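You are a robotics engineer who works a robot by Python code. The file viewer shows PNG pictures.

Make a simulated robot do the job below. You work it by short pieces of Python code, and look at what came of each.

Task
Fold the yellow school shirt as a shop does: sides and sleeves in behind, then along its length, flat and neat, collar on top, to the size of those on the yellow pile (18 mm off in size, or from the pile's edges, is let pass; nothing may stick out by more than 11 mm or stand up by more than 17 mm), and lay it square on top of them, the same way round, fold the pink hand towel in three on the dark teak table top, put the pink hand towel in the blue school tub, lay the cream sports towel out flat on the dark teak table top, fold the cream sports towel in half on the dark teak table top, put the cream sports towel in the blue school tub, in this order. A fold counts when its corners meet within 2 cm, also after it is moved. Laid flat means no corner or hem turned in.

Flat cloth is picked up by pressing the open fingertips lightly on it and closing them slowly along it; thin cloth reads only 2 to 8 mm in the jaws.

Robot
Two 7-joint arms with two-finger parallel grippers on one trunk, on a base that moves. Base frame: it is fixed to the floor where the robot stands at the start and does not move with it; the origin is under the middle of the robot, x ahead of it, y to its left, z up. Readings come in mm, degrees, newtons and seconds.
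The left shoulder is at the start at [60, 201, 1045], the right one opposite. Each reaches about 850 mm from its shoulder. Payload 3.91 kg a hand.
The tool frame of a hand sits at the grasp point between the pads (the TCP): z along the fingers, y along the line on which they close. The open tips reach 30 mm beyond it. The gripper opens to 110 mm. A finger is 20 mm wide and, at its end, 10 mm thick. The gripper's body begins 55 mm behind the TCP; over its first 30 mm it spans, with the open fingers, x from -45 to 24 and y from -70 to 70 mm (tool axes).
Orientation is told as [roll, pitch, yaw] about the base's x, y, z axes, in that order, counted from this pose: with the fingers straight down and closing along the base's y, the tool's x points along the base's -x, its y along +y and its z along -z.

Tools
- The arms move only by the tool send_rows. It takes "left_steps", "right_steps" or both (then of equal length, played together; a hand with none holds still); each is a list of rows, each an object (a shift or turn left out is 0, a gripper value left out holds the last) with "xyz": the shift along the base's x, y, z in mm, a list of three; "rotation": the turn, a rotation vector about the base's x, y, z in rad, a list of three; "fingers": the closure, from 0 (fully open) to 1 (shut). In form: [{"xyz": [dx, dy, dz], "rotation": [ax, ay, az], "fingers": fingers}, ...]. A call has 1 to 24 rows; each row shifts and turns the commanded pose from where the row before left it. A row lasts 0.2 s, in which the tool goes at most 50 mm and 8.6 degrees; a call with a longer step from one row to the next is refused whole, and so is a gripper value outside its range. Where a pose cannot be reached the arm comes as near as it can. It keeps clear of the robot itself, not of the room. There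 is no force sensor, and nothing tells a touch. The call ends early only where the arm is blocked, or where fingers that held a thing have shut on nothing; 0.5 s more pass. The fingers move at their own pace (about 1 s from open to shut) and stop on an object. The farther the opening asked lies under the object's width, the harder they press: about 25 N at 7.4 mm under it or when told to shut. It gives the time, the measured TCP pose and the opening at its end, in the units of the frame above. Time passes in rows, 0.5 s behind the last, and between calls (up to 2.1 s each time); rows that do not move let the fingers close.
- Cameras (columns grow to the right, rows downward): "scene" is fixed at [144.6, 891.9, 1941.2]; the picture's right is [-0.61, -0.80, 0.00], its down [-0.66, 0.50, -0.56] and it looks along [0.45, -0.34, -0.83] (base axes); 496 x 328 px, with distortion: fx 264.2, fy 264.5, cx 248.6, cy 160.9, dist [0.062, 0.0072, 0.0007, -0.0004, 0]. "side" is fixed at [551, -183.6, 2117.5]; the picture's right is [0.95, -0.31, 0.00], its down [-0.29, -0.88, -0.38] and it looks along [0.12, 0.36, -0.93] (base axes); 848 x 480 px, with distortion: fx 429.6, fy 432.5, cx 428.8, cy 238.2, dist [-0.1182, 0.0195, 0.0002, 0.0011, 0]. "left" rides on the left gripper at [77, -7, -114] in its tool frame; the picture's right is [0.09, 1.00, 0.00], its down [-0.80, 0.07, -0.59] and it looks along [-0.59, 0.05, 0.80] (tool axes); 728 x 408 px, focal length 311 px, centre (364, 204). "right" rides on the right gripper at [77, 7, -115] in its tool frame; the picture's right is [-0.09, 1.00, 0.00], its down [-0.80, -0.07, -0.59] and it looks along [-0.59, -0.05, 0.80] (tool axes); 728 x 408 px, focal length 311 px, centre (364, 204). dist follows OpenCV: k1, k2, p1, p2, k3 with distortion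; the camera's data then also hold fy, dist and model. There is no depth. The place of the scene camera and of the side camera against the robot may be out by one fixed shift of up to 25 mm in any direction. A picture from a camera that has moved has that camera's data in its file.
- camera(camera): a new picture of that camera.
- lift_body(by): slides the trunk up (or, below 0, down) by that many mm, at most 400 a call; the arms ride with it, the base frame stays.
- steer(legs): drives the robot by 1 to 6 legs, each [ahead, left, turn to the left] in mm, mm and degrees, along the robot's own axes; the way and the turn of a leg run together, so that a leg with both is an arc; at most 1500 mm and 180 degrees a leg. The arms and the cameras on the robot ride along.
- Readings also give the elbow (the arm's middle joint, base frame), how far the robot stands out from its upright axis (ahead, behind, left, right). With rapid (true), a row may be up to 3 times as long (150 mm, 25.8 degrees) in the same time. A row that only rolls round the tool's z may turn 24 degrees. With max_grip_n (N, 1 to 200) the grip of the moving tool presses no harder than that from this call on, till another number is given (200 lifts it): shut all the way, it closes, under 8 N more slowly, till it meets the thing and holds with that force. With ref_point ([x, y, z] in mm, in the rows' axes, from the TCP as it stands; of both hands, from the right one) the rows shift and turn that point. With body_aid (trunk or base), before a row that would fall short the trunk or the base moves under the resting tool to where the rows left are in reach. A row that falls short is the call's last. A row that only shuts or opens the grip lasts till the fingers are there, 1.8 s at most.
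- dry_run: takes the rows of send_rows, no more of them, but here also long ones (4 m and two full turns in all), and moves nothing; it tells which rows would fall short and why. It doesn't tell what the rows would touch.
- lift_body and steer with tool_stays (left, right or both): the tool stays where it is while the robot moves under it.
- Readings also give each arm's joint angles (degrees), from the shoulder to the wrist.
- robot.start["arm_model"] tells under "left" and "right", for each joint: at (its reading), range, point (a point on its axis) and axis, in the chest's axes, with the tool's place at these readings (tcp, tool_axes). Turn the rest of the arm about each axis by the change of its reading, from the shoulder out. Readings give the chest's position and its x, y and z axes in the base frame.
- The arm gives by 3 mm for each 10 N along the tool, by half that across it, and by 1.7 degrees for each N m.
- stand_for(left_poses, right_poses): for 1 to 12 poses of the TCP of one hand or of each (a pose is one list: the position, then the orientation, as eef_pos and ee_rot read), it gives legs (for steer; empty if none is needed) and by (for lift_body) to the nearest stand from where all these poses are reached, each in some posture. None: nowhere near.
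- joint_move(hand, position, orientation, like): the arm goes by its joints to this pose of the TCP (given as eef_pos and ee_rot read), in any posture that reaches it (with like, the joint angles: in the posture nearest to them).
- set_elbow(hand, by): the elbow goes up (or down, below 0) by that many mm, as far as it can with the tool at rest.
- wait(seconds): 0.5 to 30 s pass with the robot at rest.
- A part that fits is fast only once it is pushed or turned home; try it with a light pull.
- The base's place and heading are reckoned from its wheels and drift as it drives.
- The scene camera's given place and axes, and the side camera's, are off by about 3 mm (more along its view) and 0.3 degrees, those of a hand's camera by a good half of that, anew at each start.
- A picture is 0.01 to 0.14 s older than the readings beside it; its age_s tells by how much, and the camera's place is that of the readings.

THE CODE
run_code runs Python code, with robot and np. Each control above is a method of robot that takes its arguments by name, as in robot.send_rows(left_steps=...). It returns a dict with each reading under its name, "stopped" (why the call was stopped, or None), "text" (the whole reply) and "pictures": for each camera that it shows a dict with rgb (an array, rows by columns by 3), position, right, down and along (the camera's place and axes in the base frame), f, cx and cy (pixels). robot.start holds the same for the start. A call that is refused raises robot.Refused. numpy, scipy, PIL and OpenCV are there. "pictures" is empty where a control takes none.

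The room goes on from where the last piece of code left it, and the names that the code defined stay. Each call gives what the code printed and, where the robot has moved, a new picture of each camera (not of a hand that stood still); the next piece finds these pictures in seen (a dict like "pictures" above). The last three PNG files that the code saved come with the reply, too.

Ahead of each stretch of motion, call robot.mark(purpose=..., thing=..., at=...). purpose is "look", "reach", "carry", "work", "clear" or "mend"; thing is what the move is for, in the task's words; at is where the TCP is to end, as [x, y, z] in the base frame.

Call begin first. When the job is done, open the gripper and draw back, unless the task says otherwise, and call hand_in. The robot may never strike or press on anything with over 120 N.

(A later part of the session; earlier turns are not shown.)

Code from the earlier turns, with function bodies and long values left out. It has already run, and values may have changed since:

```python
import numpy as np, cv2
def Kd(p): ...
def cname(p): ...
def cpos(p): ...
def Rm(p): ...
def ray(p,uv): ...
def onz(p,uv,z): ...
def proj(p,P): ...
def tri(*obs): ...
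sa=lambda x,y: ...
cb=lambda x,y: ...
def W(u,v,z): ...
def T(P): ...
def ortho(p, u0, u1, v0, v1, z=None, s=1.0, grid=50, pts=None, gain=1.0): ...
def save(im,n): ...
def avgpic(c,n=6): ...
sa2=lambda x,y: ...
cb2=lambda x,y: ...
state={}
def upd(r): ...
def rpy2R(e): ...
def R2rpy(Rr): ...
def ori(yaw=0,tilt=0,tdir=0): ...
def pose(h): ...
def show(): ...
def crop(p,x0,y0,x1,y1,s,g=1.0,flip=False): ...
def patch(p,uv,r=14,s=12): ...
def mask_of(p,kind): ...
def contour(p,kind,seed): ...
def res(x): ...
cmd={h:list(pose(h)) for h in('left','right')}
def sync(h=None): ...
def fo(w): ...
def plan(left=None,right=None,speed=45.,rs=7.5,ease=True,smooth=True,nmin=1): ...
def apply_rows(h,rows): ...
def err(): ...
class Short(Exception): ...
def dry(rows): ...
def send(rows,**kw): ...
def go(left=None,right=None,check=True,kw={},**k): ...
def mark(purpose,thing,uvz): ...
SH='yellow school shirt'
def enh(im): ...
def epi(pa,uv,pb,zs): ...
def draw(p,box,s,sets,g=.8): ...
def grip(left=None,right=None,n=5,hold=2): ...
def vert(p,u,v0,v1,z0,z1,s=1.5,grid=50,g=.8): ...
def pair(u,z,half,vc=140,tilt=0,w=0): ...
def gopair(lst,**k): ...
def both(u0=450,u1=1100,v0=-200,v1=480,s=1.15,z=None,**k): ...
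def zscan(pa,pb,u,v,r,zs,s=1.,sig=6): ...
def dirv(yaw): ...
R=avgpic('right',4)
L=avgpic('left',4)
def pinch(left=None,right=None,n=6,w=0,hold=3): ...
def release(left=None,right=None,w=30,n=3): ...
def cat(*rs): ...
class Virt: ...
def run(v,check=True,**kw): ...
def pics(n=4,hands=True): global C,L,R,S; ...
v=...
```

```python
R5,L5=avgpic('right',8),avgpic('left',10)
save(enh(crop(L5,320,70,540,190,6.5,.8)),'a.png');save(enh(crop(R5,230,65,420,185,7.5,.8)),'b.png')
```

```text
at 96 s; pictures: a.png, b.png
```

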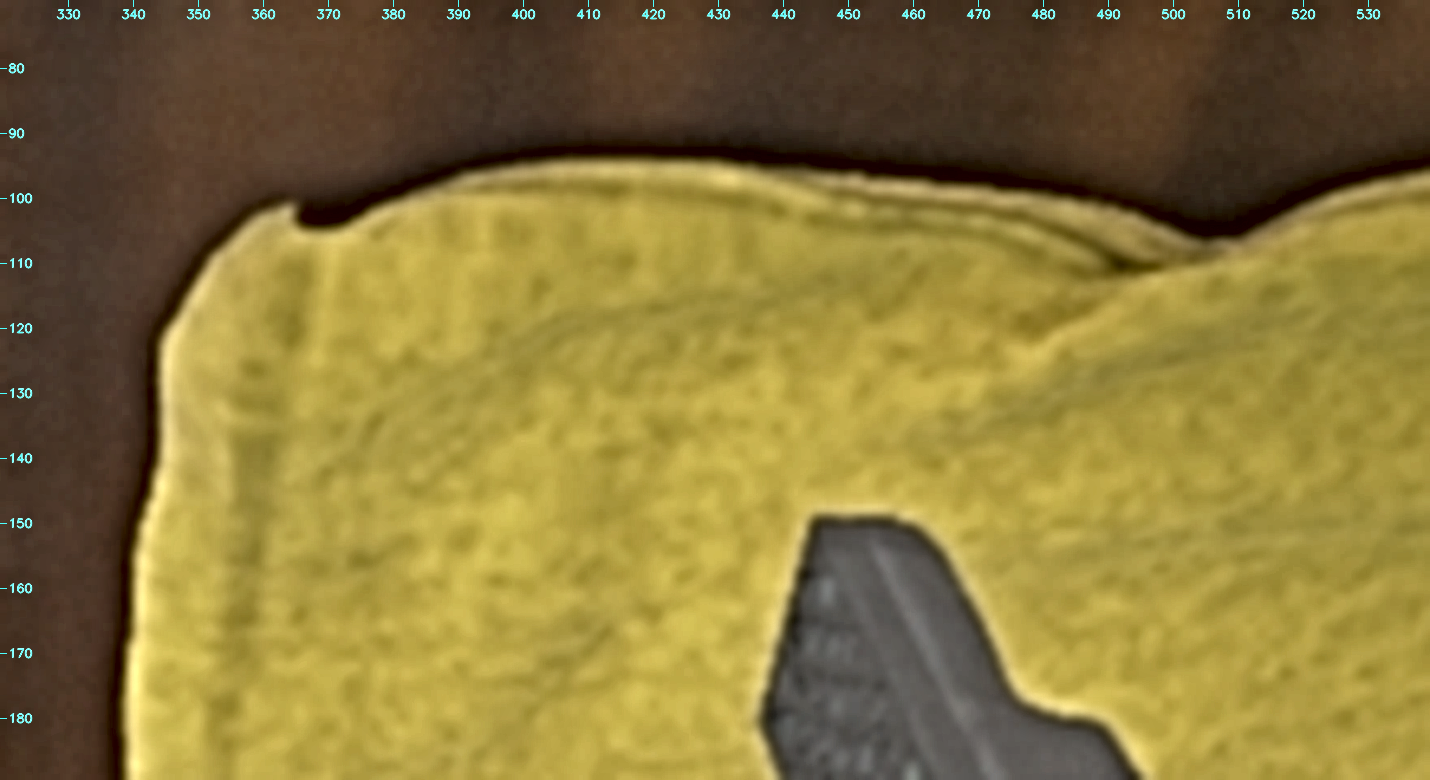

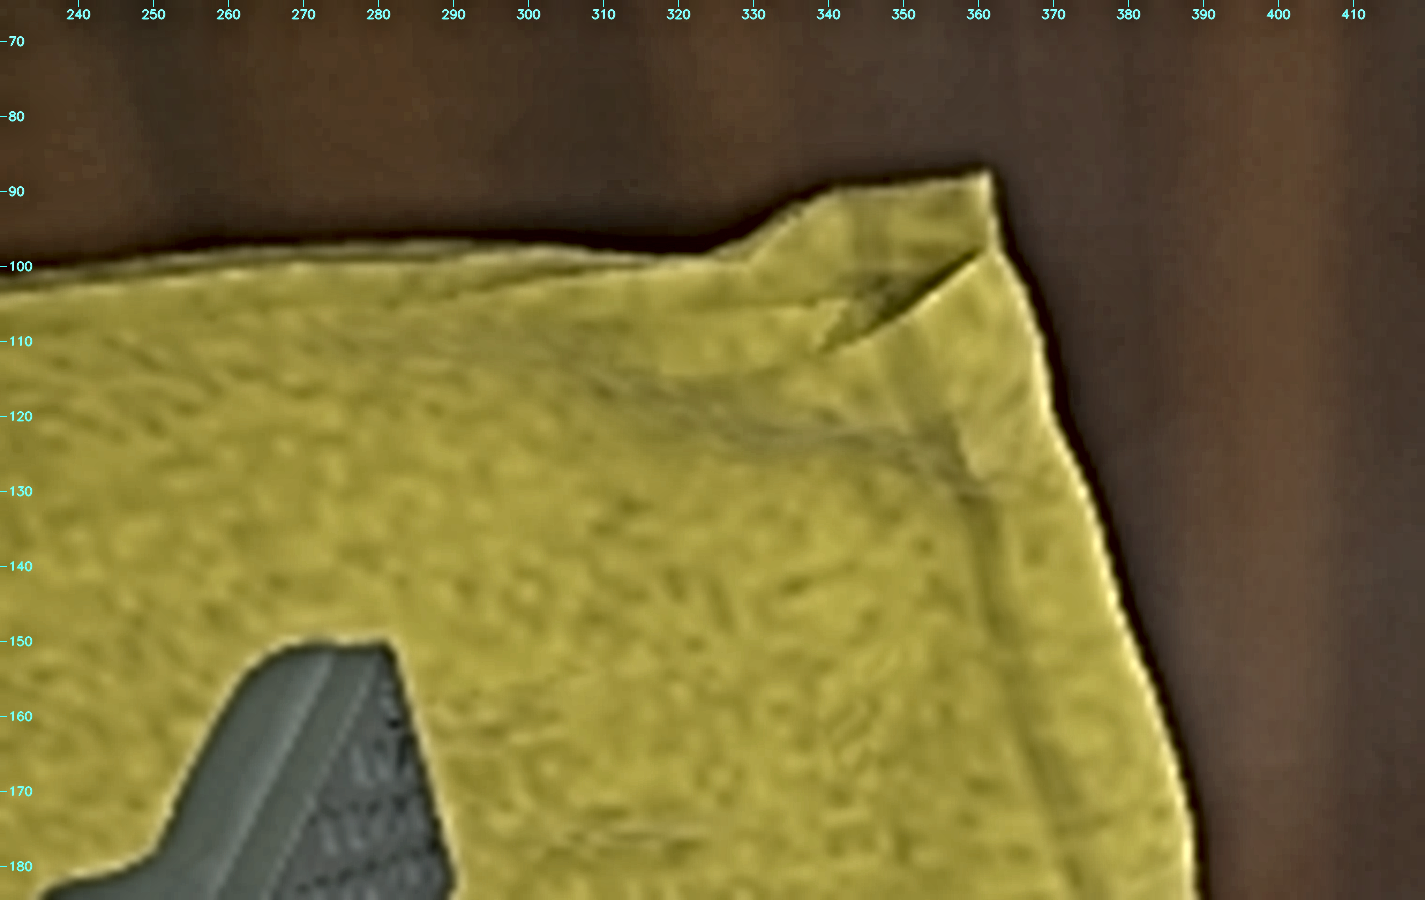

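```python
mark('reach',SH,(590,-52,833))
go(left=[((574,262,890),ori(-170),40),((574,261,833),ori(-176),40)],right=[((590,-52,890),ori(174),40),((590,-52,833),ori(180),40)],speed=32)
show();print(err())
```

```text
left uvz [572.1 260.3 833.9] fing [-0.01 -0.   -1.  ] close [ 0.07 -1.    0.  ] w 39.8 q [ 28.  60.  32. 129. -98.  48. -86.] elb [ 573.  492. 1249.]
right uvz [588.2 -53.4 834.3] fing [ 0.    0.01 -1.  ] close [-0.   -1.   -0.01] w 38.7 q [  0.  52.   2. 126. -84.  21. -96.] elb [ 573. -169. 1330.]
base [252. 108.] 19.0 chest z 1134.3 t 99.0
{'left': ([-1.9, -0.7, 0.9], 0.5), 'right': ([-1.8, -1.4, 1.3], 0.3)}
at 99 s; pictures: scene, right, left, side
```

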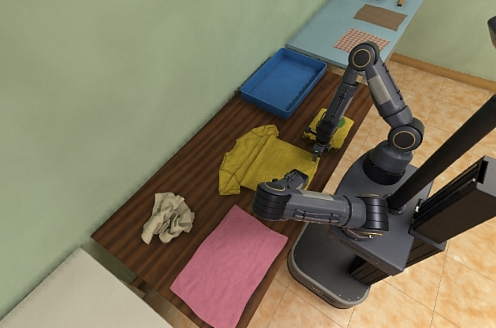

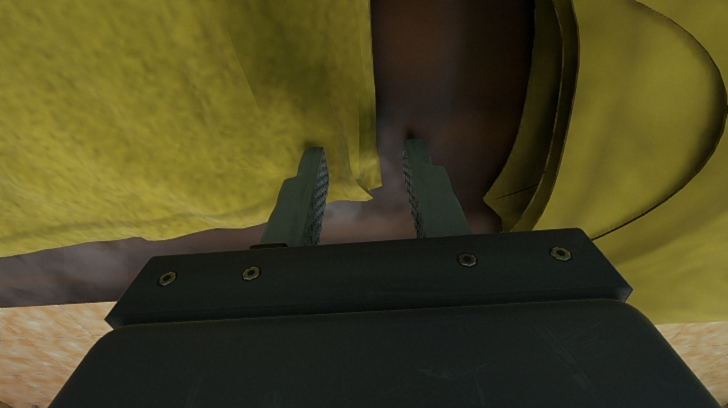

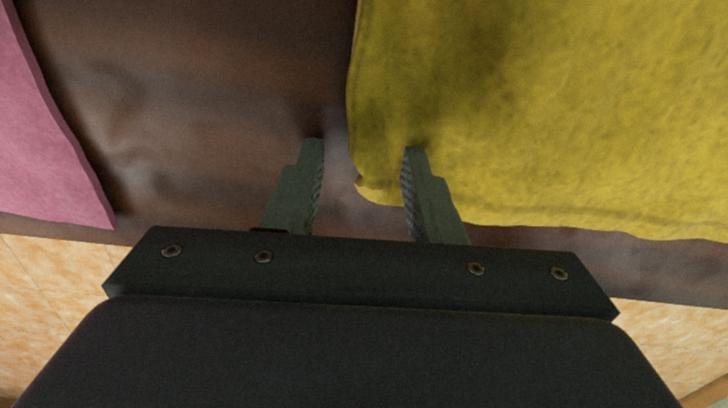

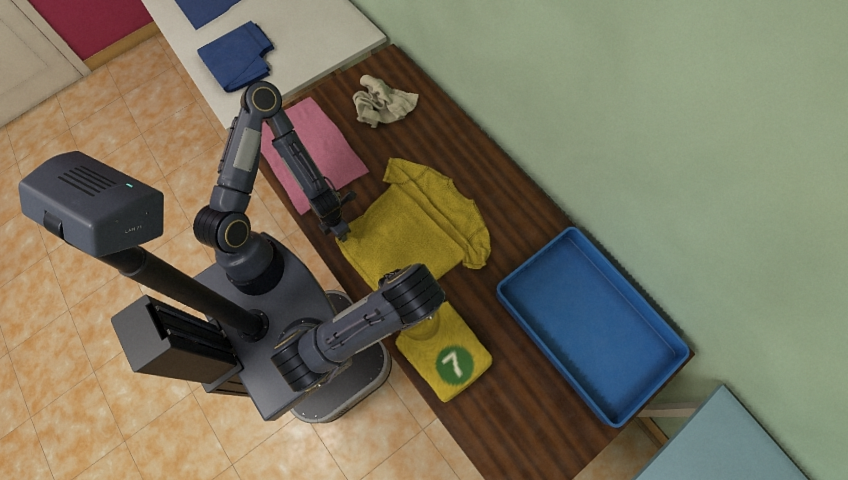

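```python
pinch(left=(0,-6,-1.5),right=(0,6,-1.5));show();print(err())
assert state['left_grip_width']>1.5 and state['right_grip_width']>1.5
mark('work',SH,(526,-32,850))
go(left=[((566,268,852),None,0),((526,290,850),ori(-180),0)],right=[((578,-46,852),None,0),((528,-32,850),None,0)],speed=14);show();print(err())
pics();save(both(),'b.png')
```

```text
left uvz [572.2 255.2 833.1] fing [-0.01 -0.   -1.  ] close [ 0.07 -1.    0.  ] w 2.9 q [ 27.  60.  32. 129. -98.  48. -85.] elb [ 577.  487. 1247.]
right uvz [588.8 -47.9 833.7] fing [-0. -0. -1.] close [-0. -1.  0.] w 2.5 q [ -1.  53.   2. 126. -83.  22. -96.] elb [ 575. -163. 1329.]
base [252. 108.] 19.0 chest z 1134.4 t 107.6
{'left': ([-1.8, 0.2, 1.6], 0.4), 'right': ([-1.2, -1.9, 2.2], 0.2)}
left uvz [523.5 289.9 851.6] fing [-0.   -0.01 -1.  ] close [ 0.01 -1.    0.01] w 2.9 q [  33.   53.   32.  140. -105.   46.  -85.] elb [ 542.  516. 1273.]
right uvz [526.8 -32.5 852. ] fing [-0. -0. -1.] close [-0. -1.  0.] w 2.6 q [  -6.   50.    3.  137. -101.   23.  -70.] elb [ 567. -146. 1346.]
base [252. 108.] 19.0 chest z 1133.8 t 109.8
{'left': ([-2.5, -0.1, 1.6], 0.5), 'right': ([-1.2, -0.5, 2.0], 0.2)}
at 110 s; pictures: scene, right, left, side, b.png
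```

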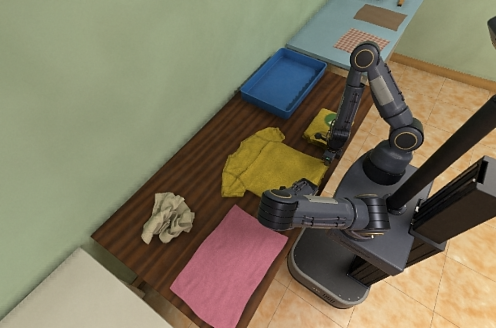

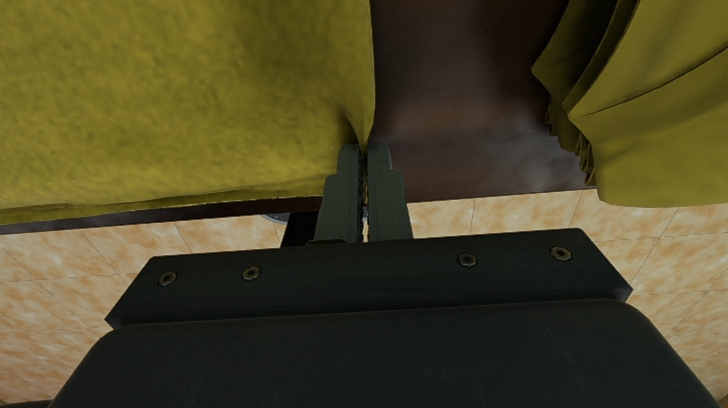

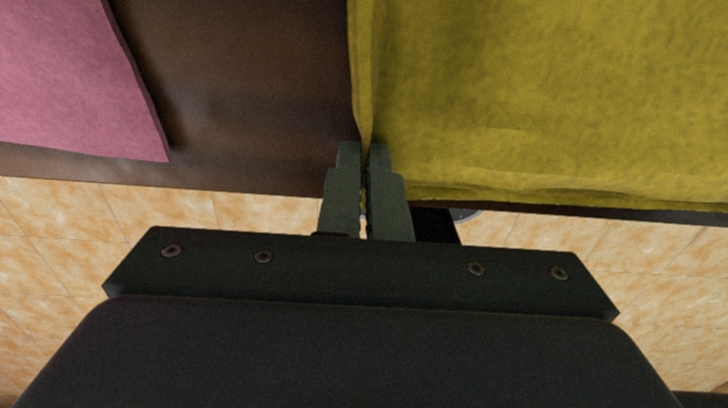

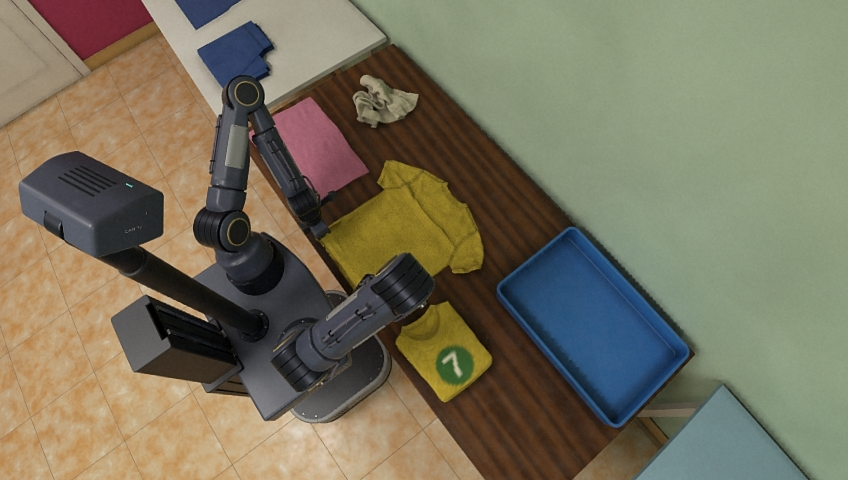

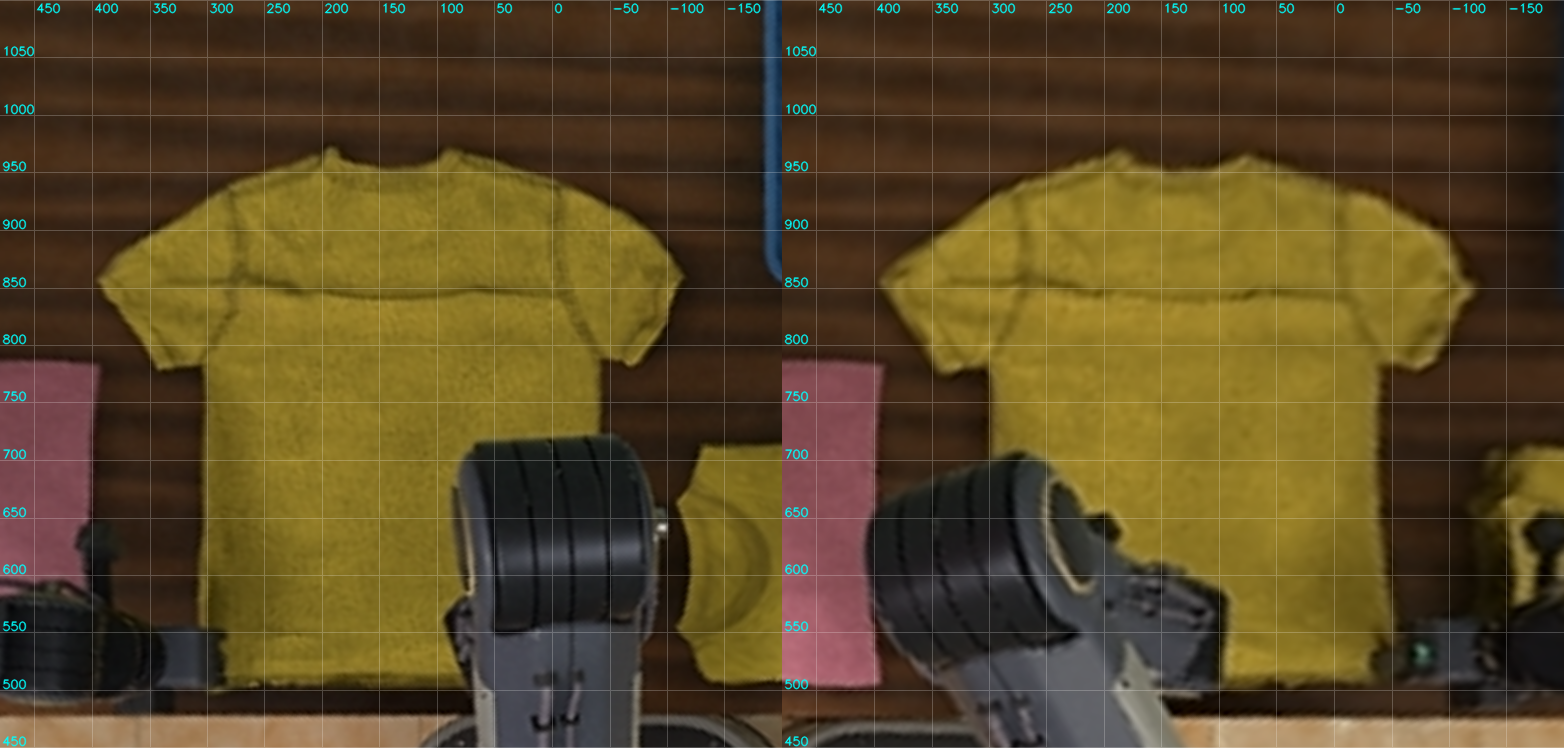

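```python
mark('work',SH,(528,-32,837))
go(left=[((526,291,836),None,0)],right=[((528,-32,837),None,0)],speed=10,check=False)
mark('reach',SH,(880,150,950))
with Virt() as v:
    v.add(release(left=(0,3,1),w=26,n=4))
    v.add(plan(left=[((535,296,885),None,30),((860,200,960),ori(-90),70)],speed=45))
run(v);show()
pics()
save(enh(ortho(L,700,1020,-130,300,z=808,s=3)),'a.png')
save(both(),'b.png')
```

```text
left uvz [857.7 199.4 961. ] fing [-0. -0. -1.] close [ 1. -0. -0.] w 68.8 q [  5.  65.  34.  63. -53.  72. -53.] elb [ 618.  380. 1261.]
right uvz [526.9 -33.4 838.4] fing [-0. -0. -1.] close [-0. -1.  0.] w 2.5 q [  -4.   54.    4.  136. -108.   24.  -64.] elb [ 580. -149. 1329.]
base [252. 108.] 19.0 chest z 1134.8 t 115.6
at 116 s; pictures: scene, right, left, side, a.png, b.png
```

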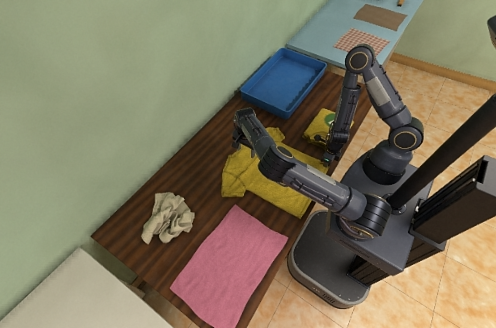

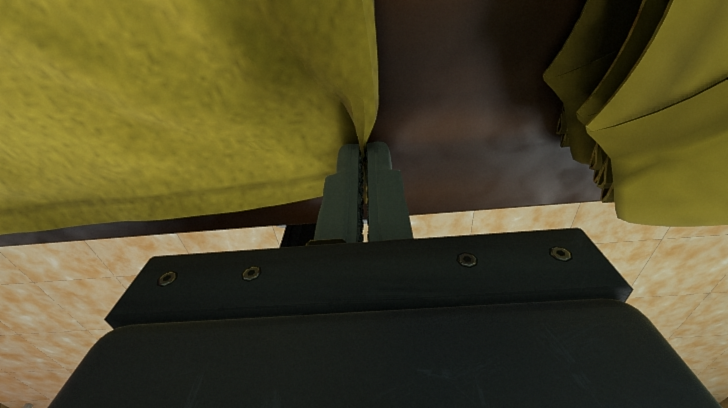

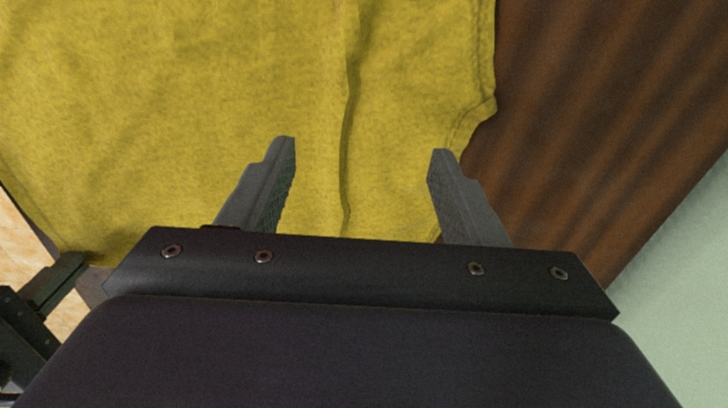

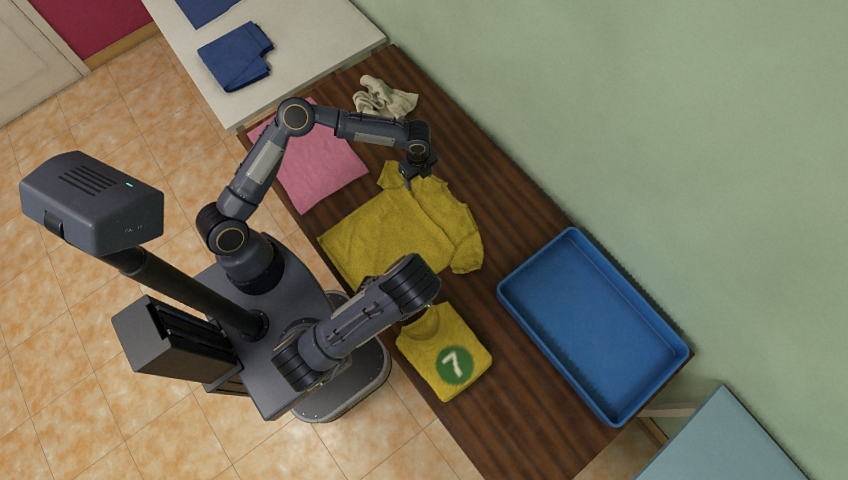

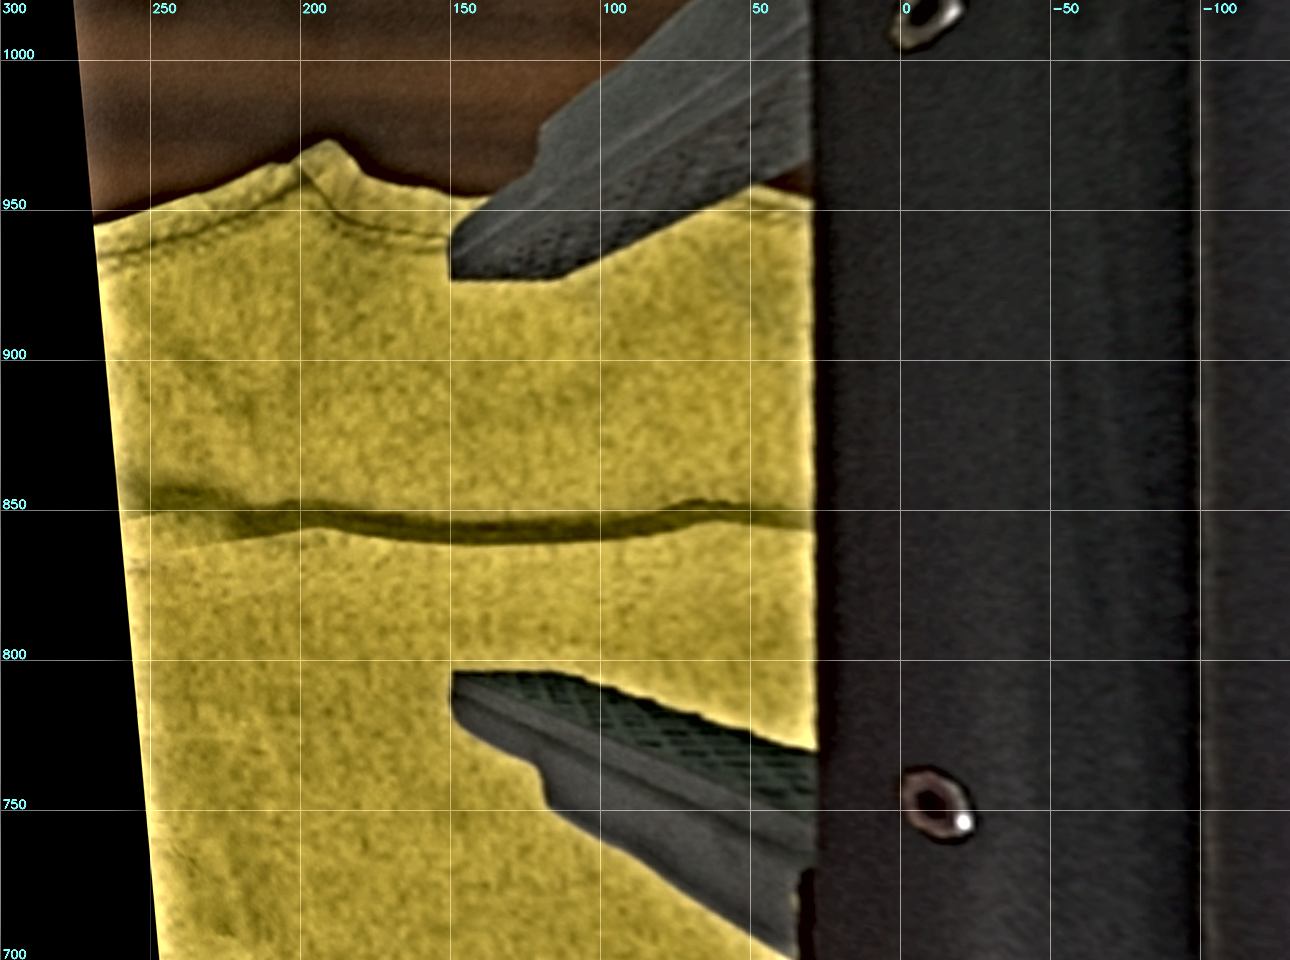

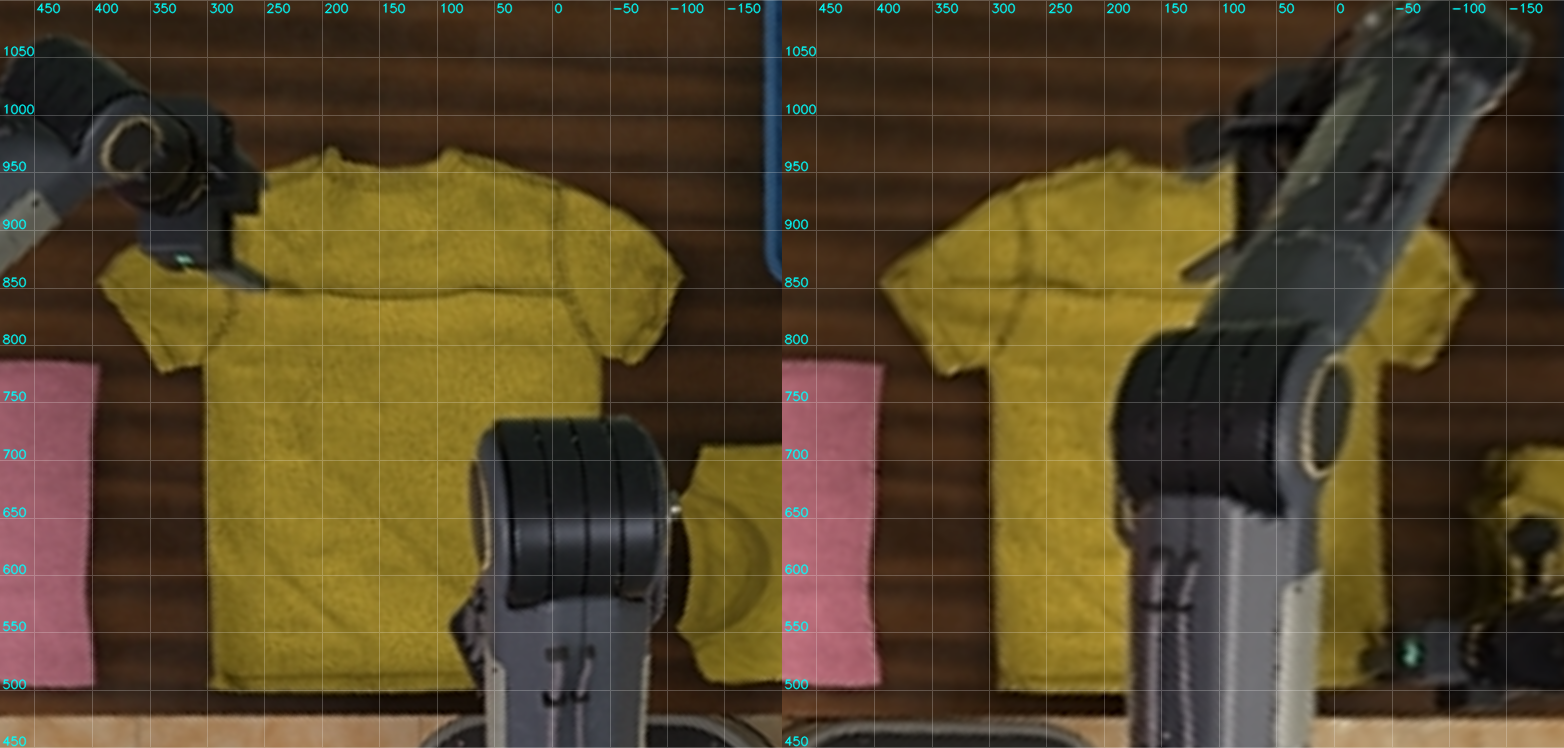

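```python
mark('work',SH,(945,138,833))
go(left=[((925,139,875),ori(-90,14),4),((928,139,833),None,4)],speed=30);print(err());show()
```

```text
{'left': ([-2.2, -0.1, 1.6], 0.3), 'right': ([-1.2, -1.6, 1.5], 0.2)}
left uvz [925.8 138.9 834.6] fing [ 0.24 -0.   -0.97] close [0.97 0.   0.24] w 2.9 q [ -1.  84.  27.  48. -64.  54. -48.] elb [ 649.  310. 1169.]
right uvz [526.8 -33.6 838.5] fing [-0. -0. -1.] close [-0. -1.  0.] w 2.5 q [  -4.   54.    4.  136. -108.   24.  -65.] elb [ 579. -149. 1329.]
base [252. 108.] 19.0 chest z 1134.2 t 117.5
at 117 s; pictures: scene, left, side
```

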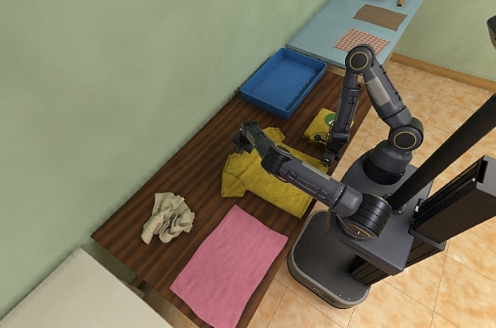

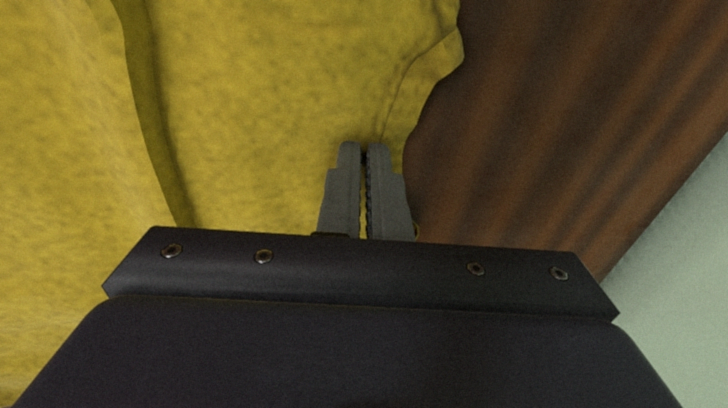

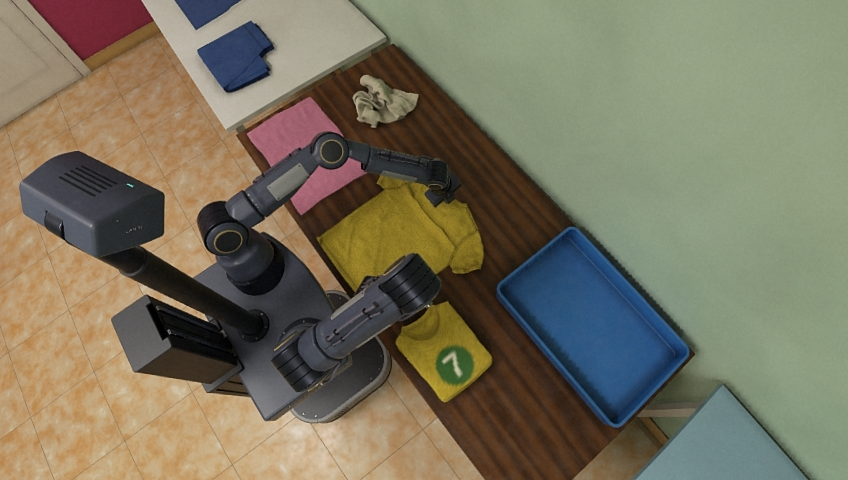

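```python
go(left=[((931,139,832),None,4),((944,139,832),None,4)],speed=4,check=False);print(err());show()
pics();save(both(),'b.png')
```

```text
{'left': ([-1.9, -0.2, 2.4], 0.4), 'right': ([-1.0, -1.6, 1.3], 0.2)}
left uvz [942.2 138.8 834.4] fing [ 0.24 -0.   -0.97] close [0.97 0.   0.24] w 3.2 q [ -2.  87.  28.  40. -63.  56. -52.] elb [ 650.  298. 1154.]
right uvz [527.  -33.6 838.3] fing [-0. -0. -1.] close [-0. -1.  0.] w 2.5 q [  -4.   54.    4.  136. -108.   24.  -65.] elb [ 579. -148. 1329.]
base [252. 108.] 19.0 chest z 1134.1 t 118.9
at 119 s; pictures: scene, left, side, b.png
```

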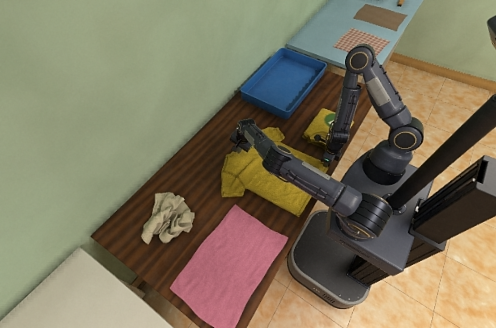

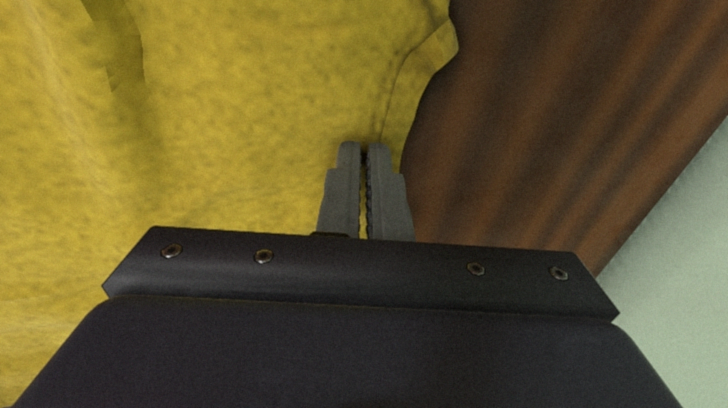

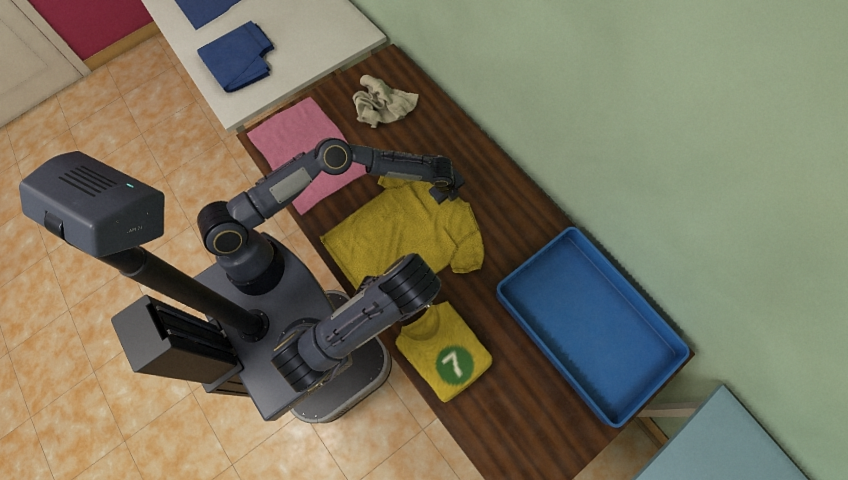

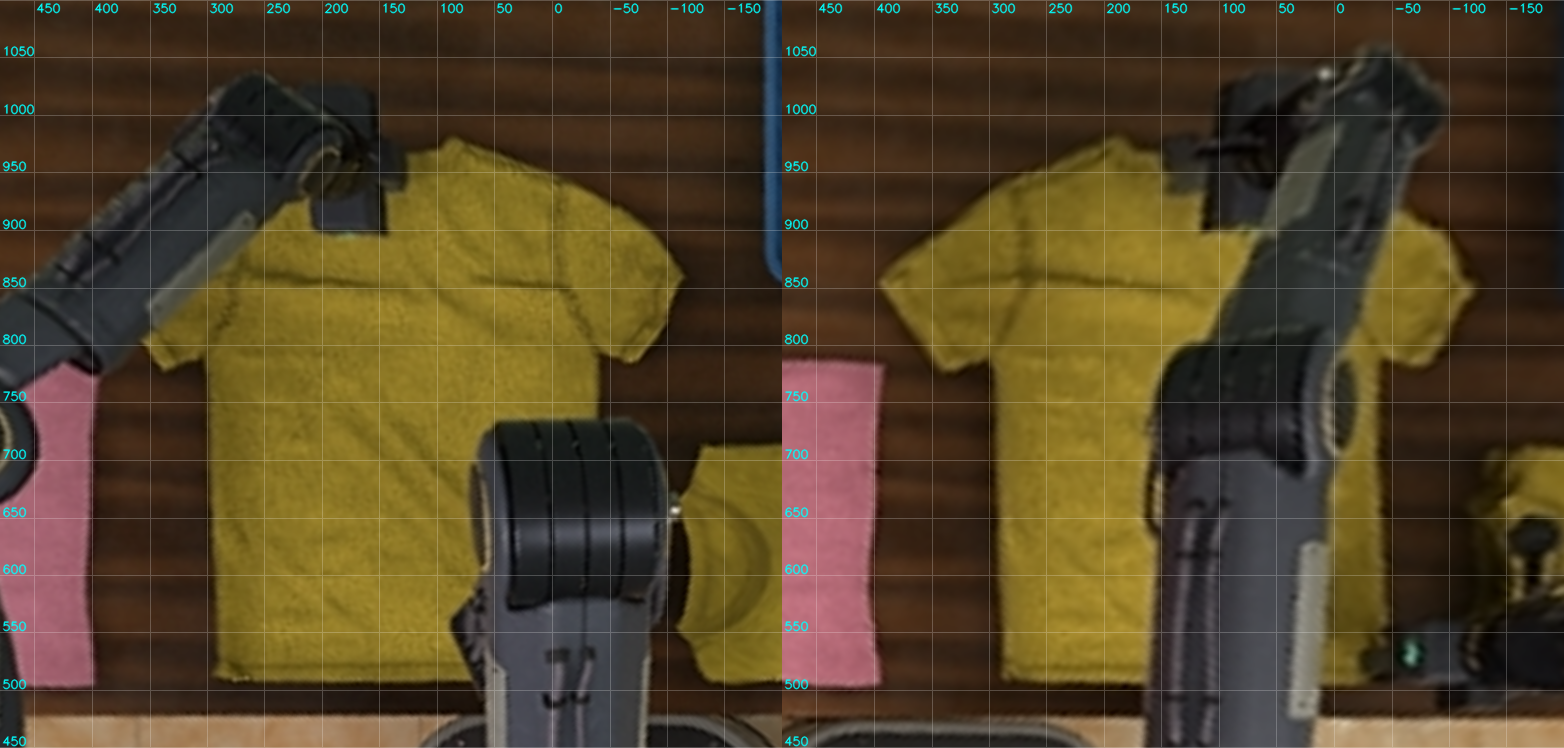

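```python
mark('reach',SH,(835,-75,920))
go(left=[((938,135,875),None,10),((825,-72,920),ori(-31,20,-31),60)],speed=40);show()
pics()
save(enh(ortho(L,720,1000,-180,140,z=808,s=3.5)),'a.png');save(both(),'b.png')
```

```text
left uvz [822.8 -71.9 921. ] fing [ 0.3  -0.17 -0.94] close [0.51 0.86 0.  ] w 60.1 q [-24.  78.  23.  60. -58.  47.  36.] elb [ 614.  206. 1249.]
right uvz [527.  -34.1 838.3] fing [-0. -0. -1.] close [-0. -1.  0.] w 2.5 q [  -4.   54.    4.  136. -108.   24.  -65.] elb [ 580. -148. 1329.]
base [252. 108.] 19.0 chest z 1134.6 t 122.5
at 123 s; pictures: scene, left, side, a.png, b.png
```

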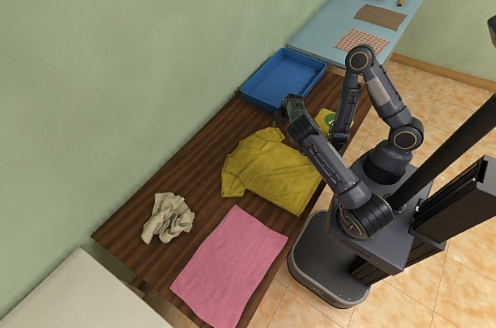

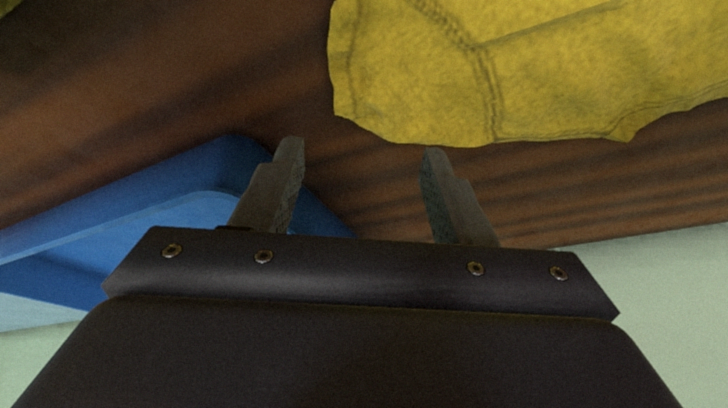

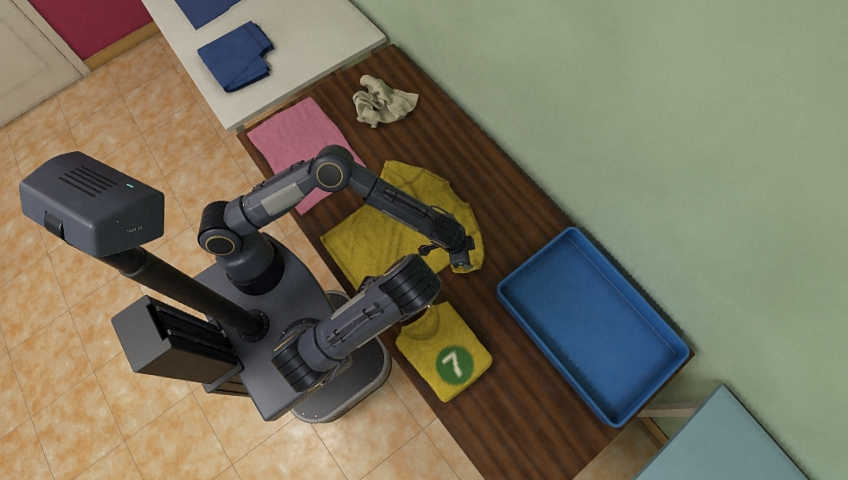

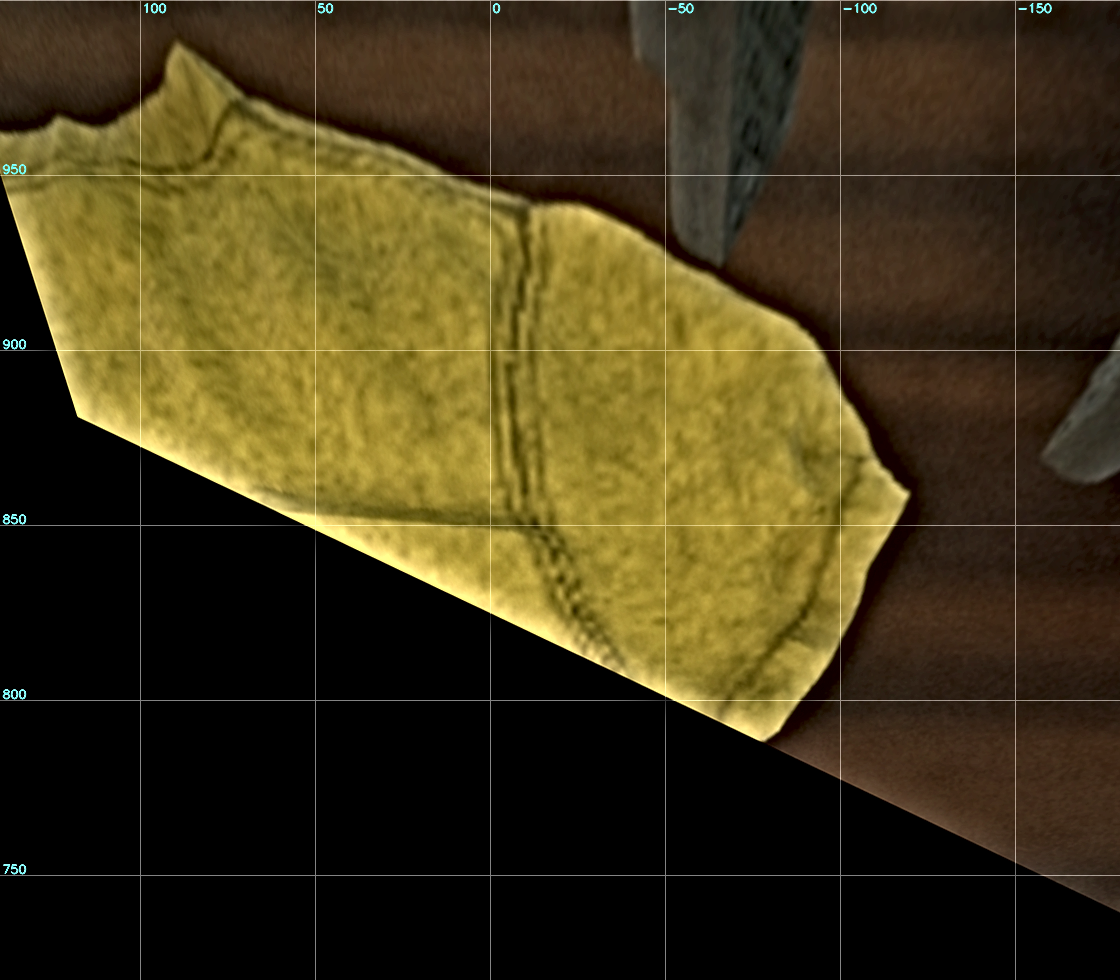

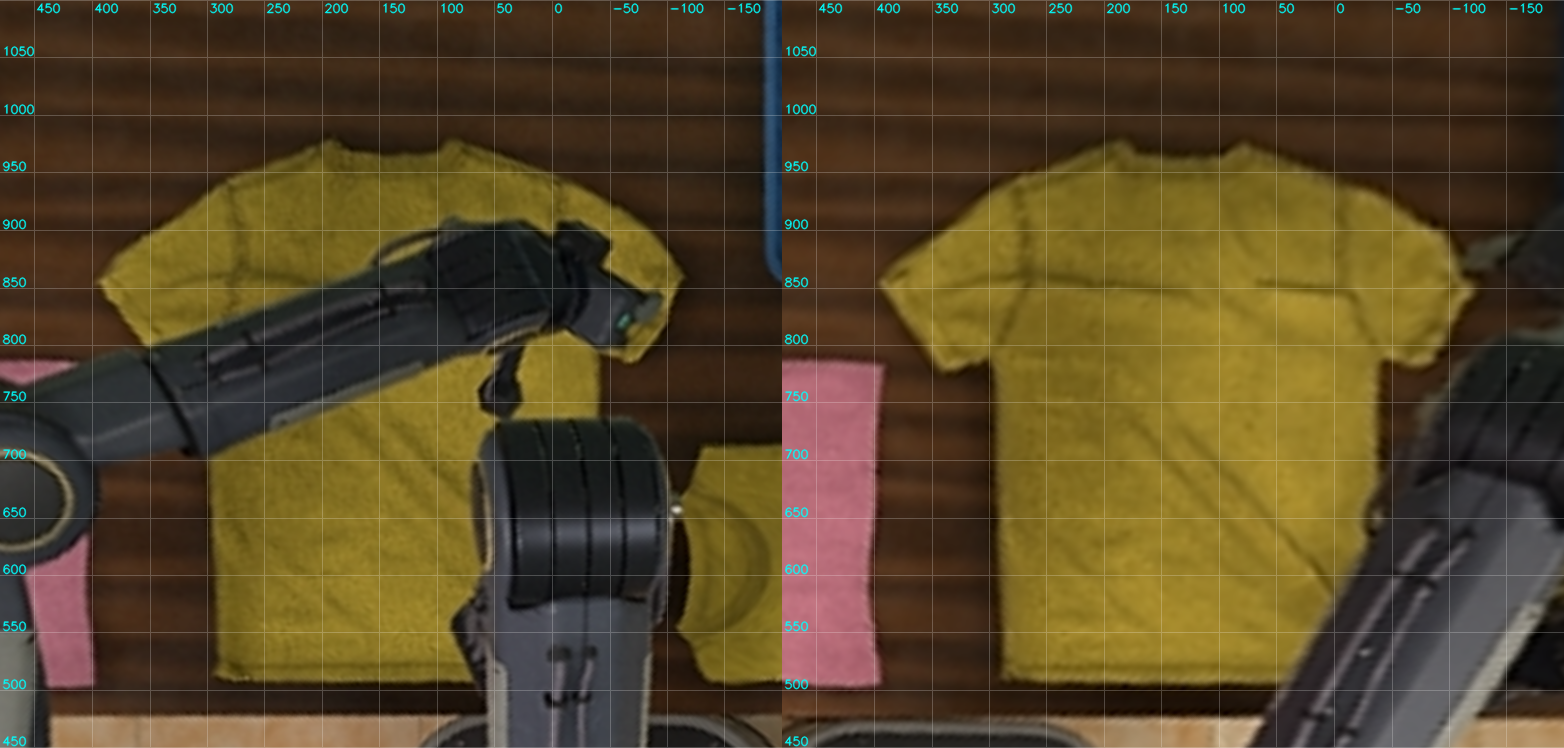

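```python
cmd['left'][0]=cmd['left'][0]+W(-1.9,-.5,1.0);cmd['right'][0]=cmd['right'][0]+W(-1.1,-1.7,1.1)
def tp(u,v,z,Rr,w=None):
    f=T(Rr[:,2]); return (tuple(np.array([u,v,z])-30*f),Rr,w)
oS=ori(-29,19,-29)
mark('reach',SH,tp(844,-102,805,oS)[0])
go(left=[tp(841,-98,840,oS,42),tp(843,-101,805.5,oS,42)],speed=25);print(err());show()
```

```text
{'left': ([-0.0, 0.9, 0.0], 0.2), 'right': ([0.0, -0.4, 0.2], 0.2)}
left uvz [834.4 -95.3 833.9] fing [ 0.29 -0.16 -0.94] close [0.48 0.88 0.  ] w 42.1 q [-26.  92.  21.  45. -57.  46.  34.] elb [ 615.  165. 1174.]
right uvz [526.9 -34.1 838.3] fing [-0. -0. -1.] close [-0. -1.  0.] w 2.5 q [  -4.   54.    4.  136. -108.   24.  -65.] elb [ 580. -148. 1329.]
base [252. 108.] 19.0 chest z 1134.6 t 123.9
at 124 s; pictures: scene, left, side
```

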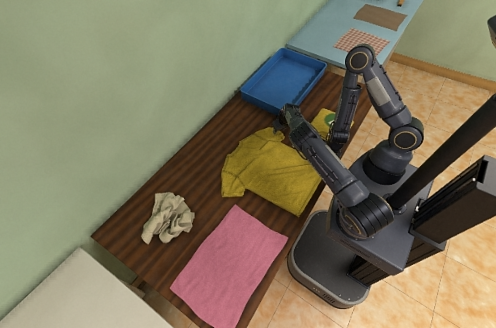

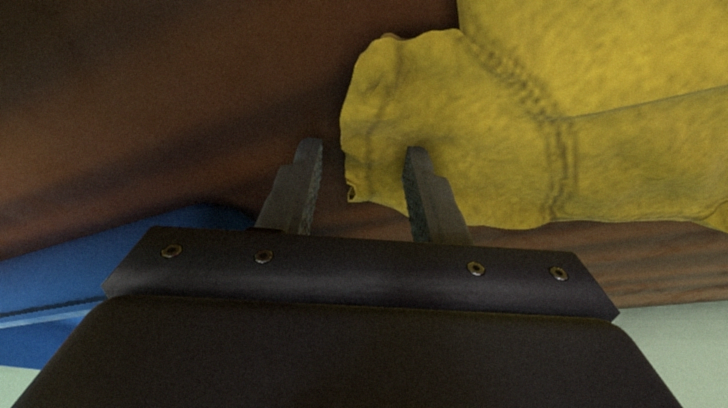

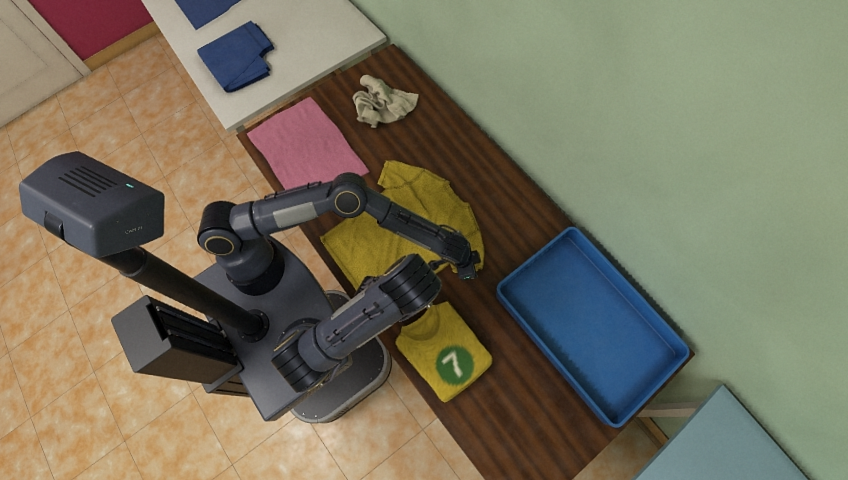

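```python
La=avgpic('left',4)
pinch(left=(3.4,6.2,-1));show();print(err())
Lb=avgpic('left',4)
save(np.hstack([enh(ortho(La,770,960,-140,40,z=807,s=4,grid=20)),enh(ortho(Lb,770,960,-140,40,z=807,s=4,grid=20))]),'a.png')
```

```text
left uvz [837.9 -89.2 833.8] fing [ 0.29 -0.16 -0.94] close [0.48 0.88 0.  ] w 3.5 q [-25.  92.  20.  46. -57.  45.  33.] elb [ 618.  169. 1175.]
right uvz [526.9 -34.1 838.2] fing [-0. -0. -1.] close [-0. -1.  0.] w 2.5 q [  -4.   54.    4.  136. -108.   24.  -65.] elb [ 580. -148. 1329.]
base [252. 108.] 19.0 chest z 1134.6 t 126.2
{'left': ([0.0, 0.8, 0.9], 0.4), 'right': ([0.0, -0.4, 0.1], 0.2)}
at 126 s; pictures: scene, left, side, a.png
```

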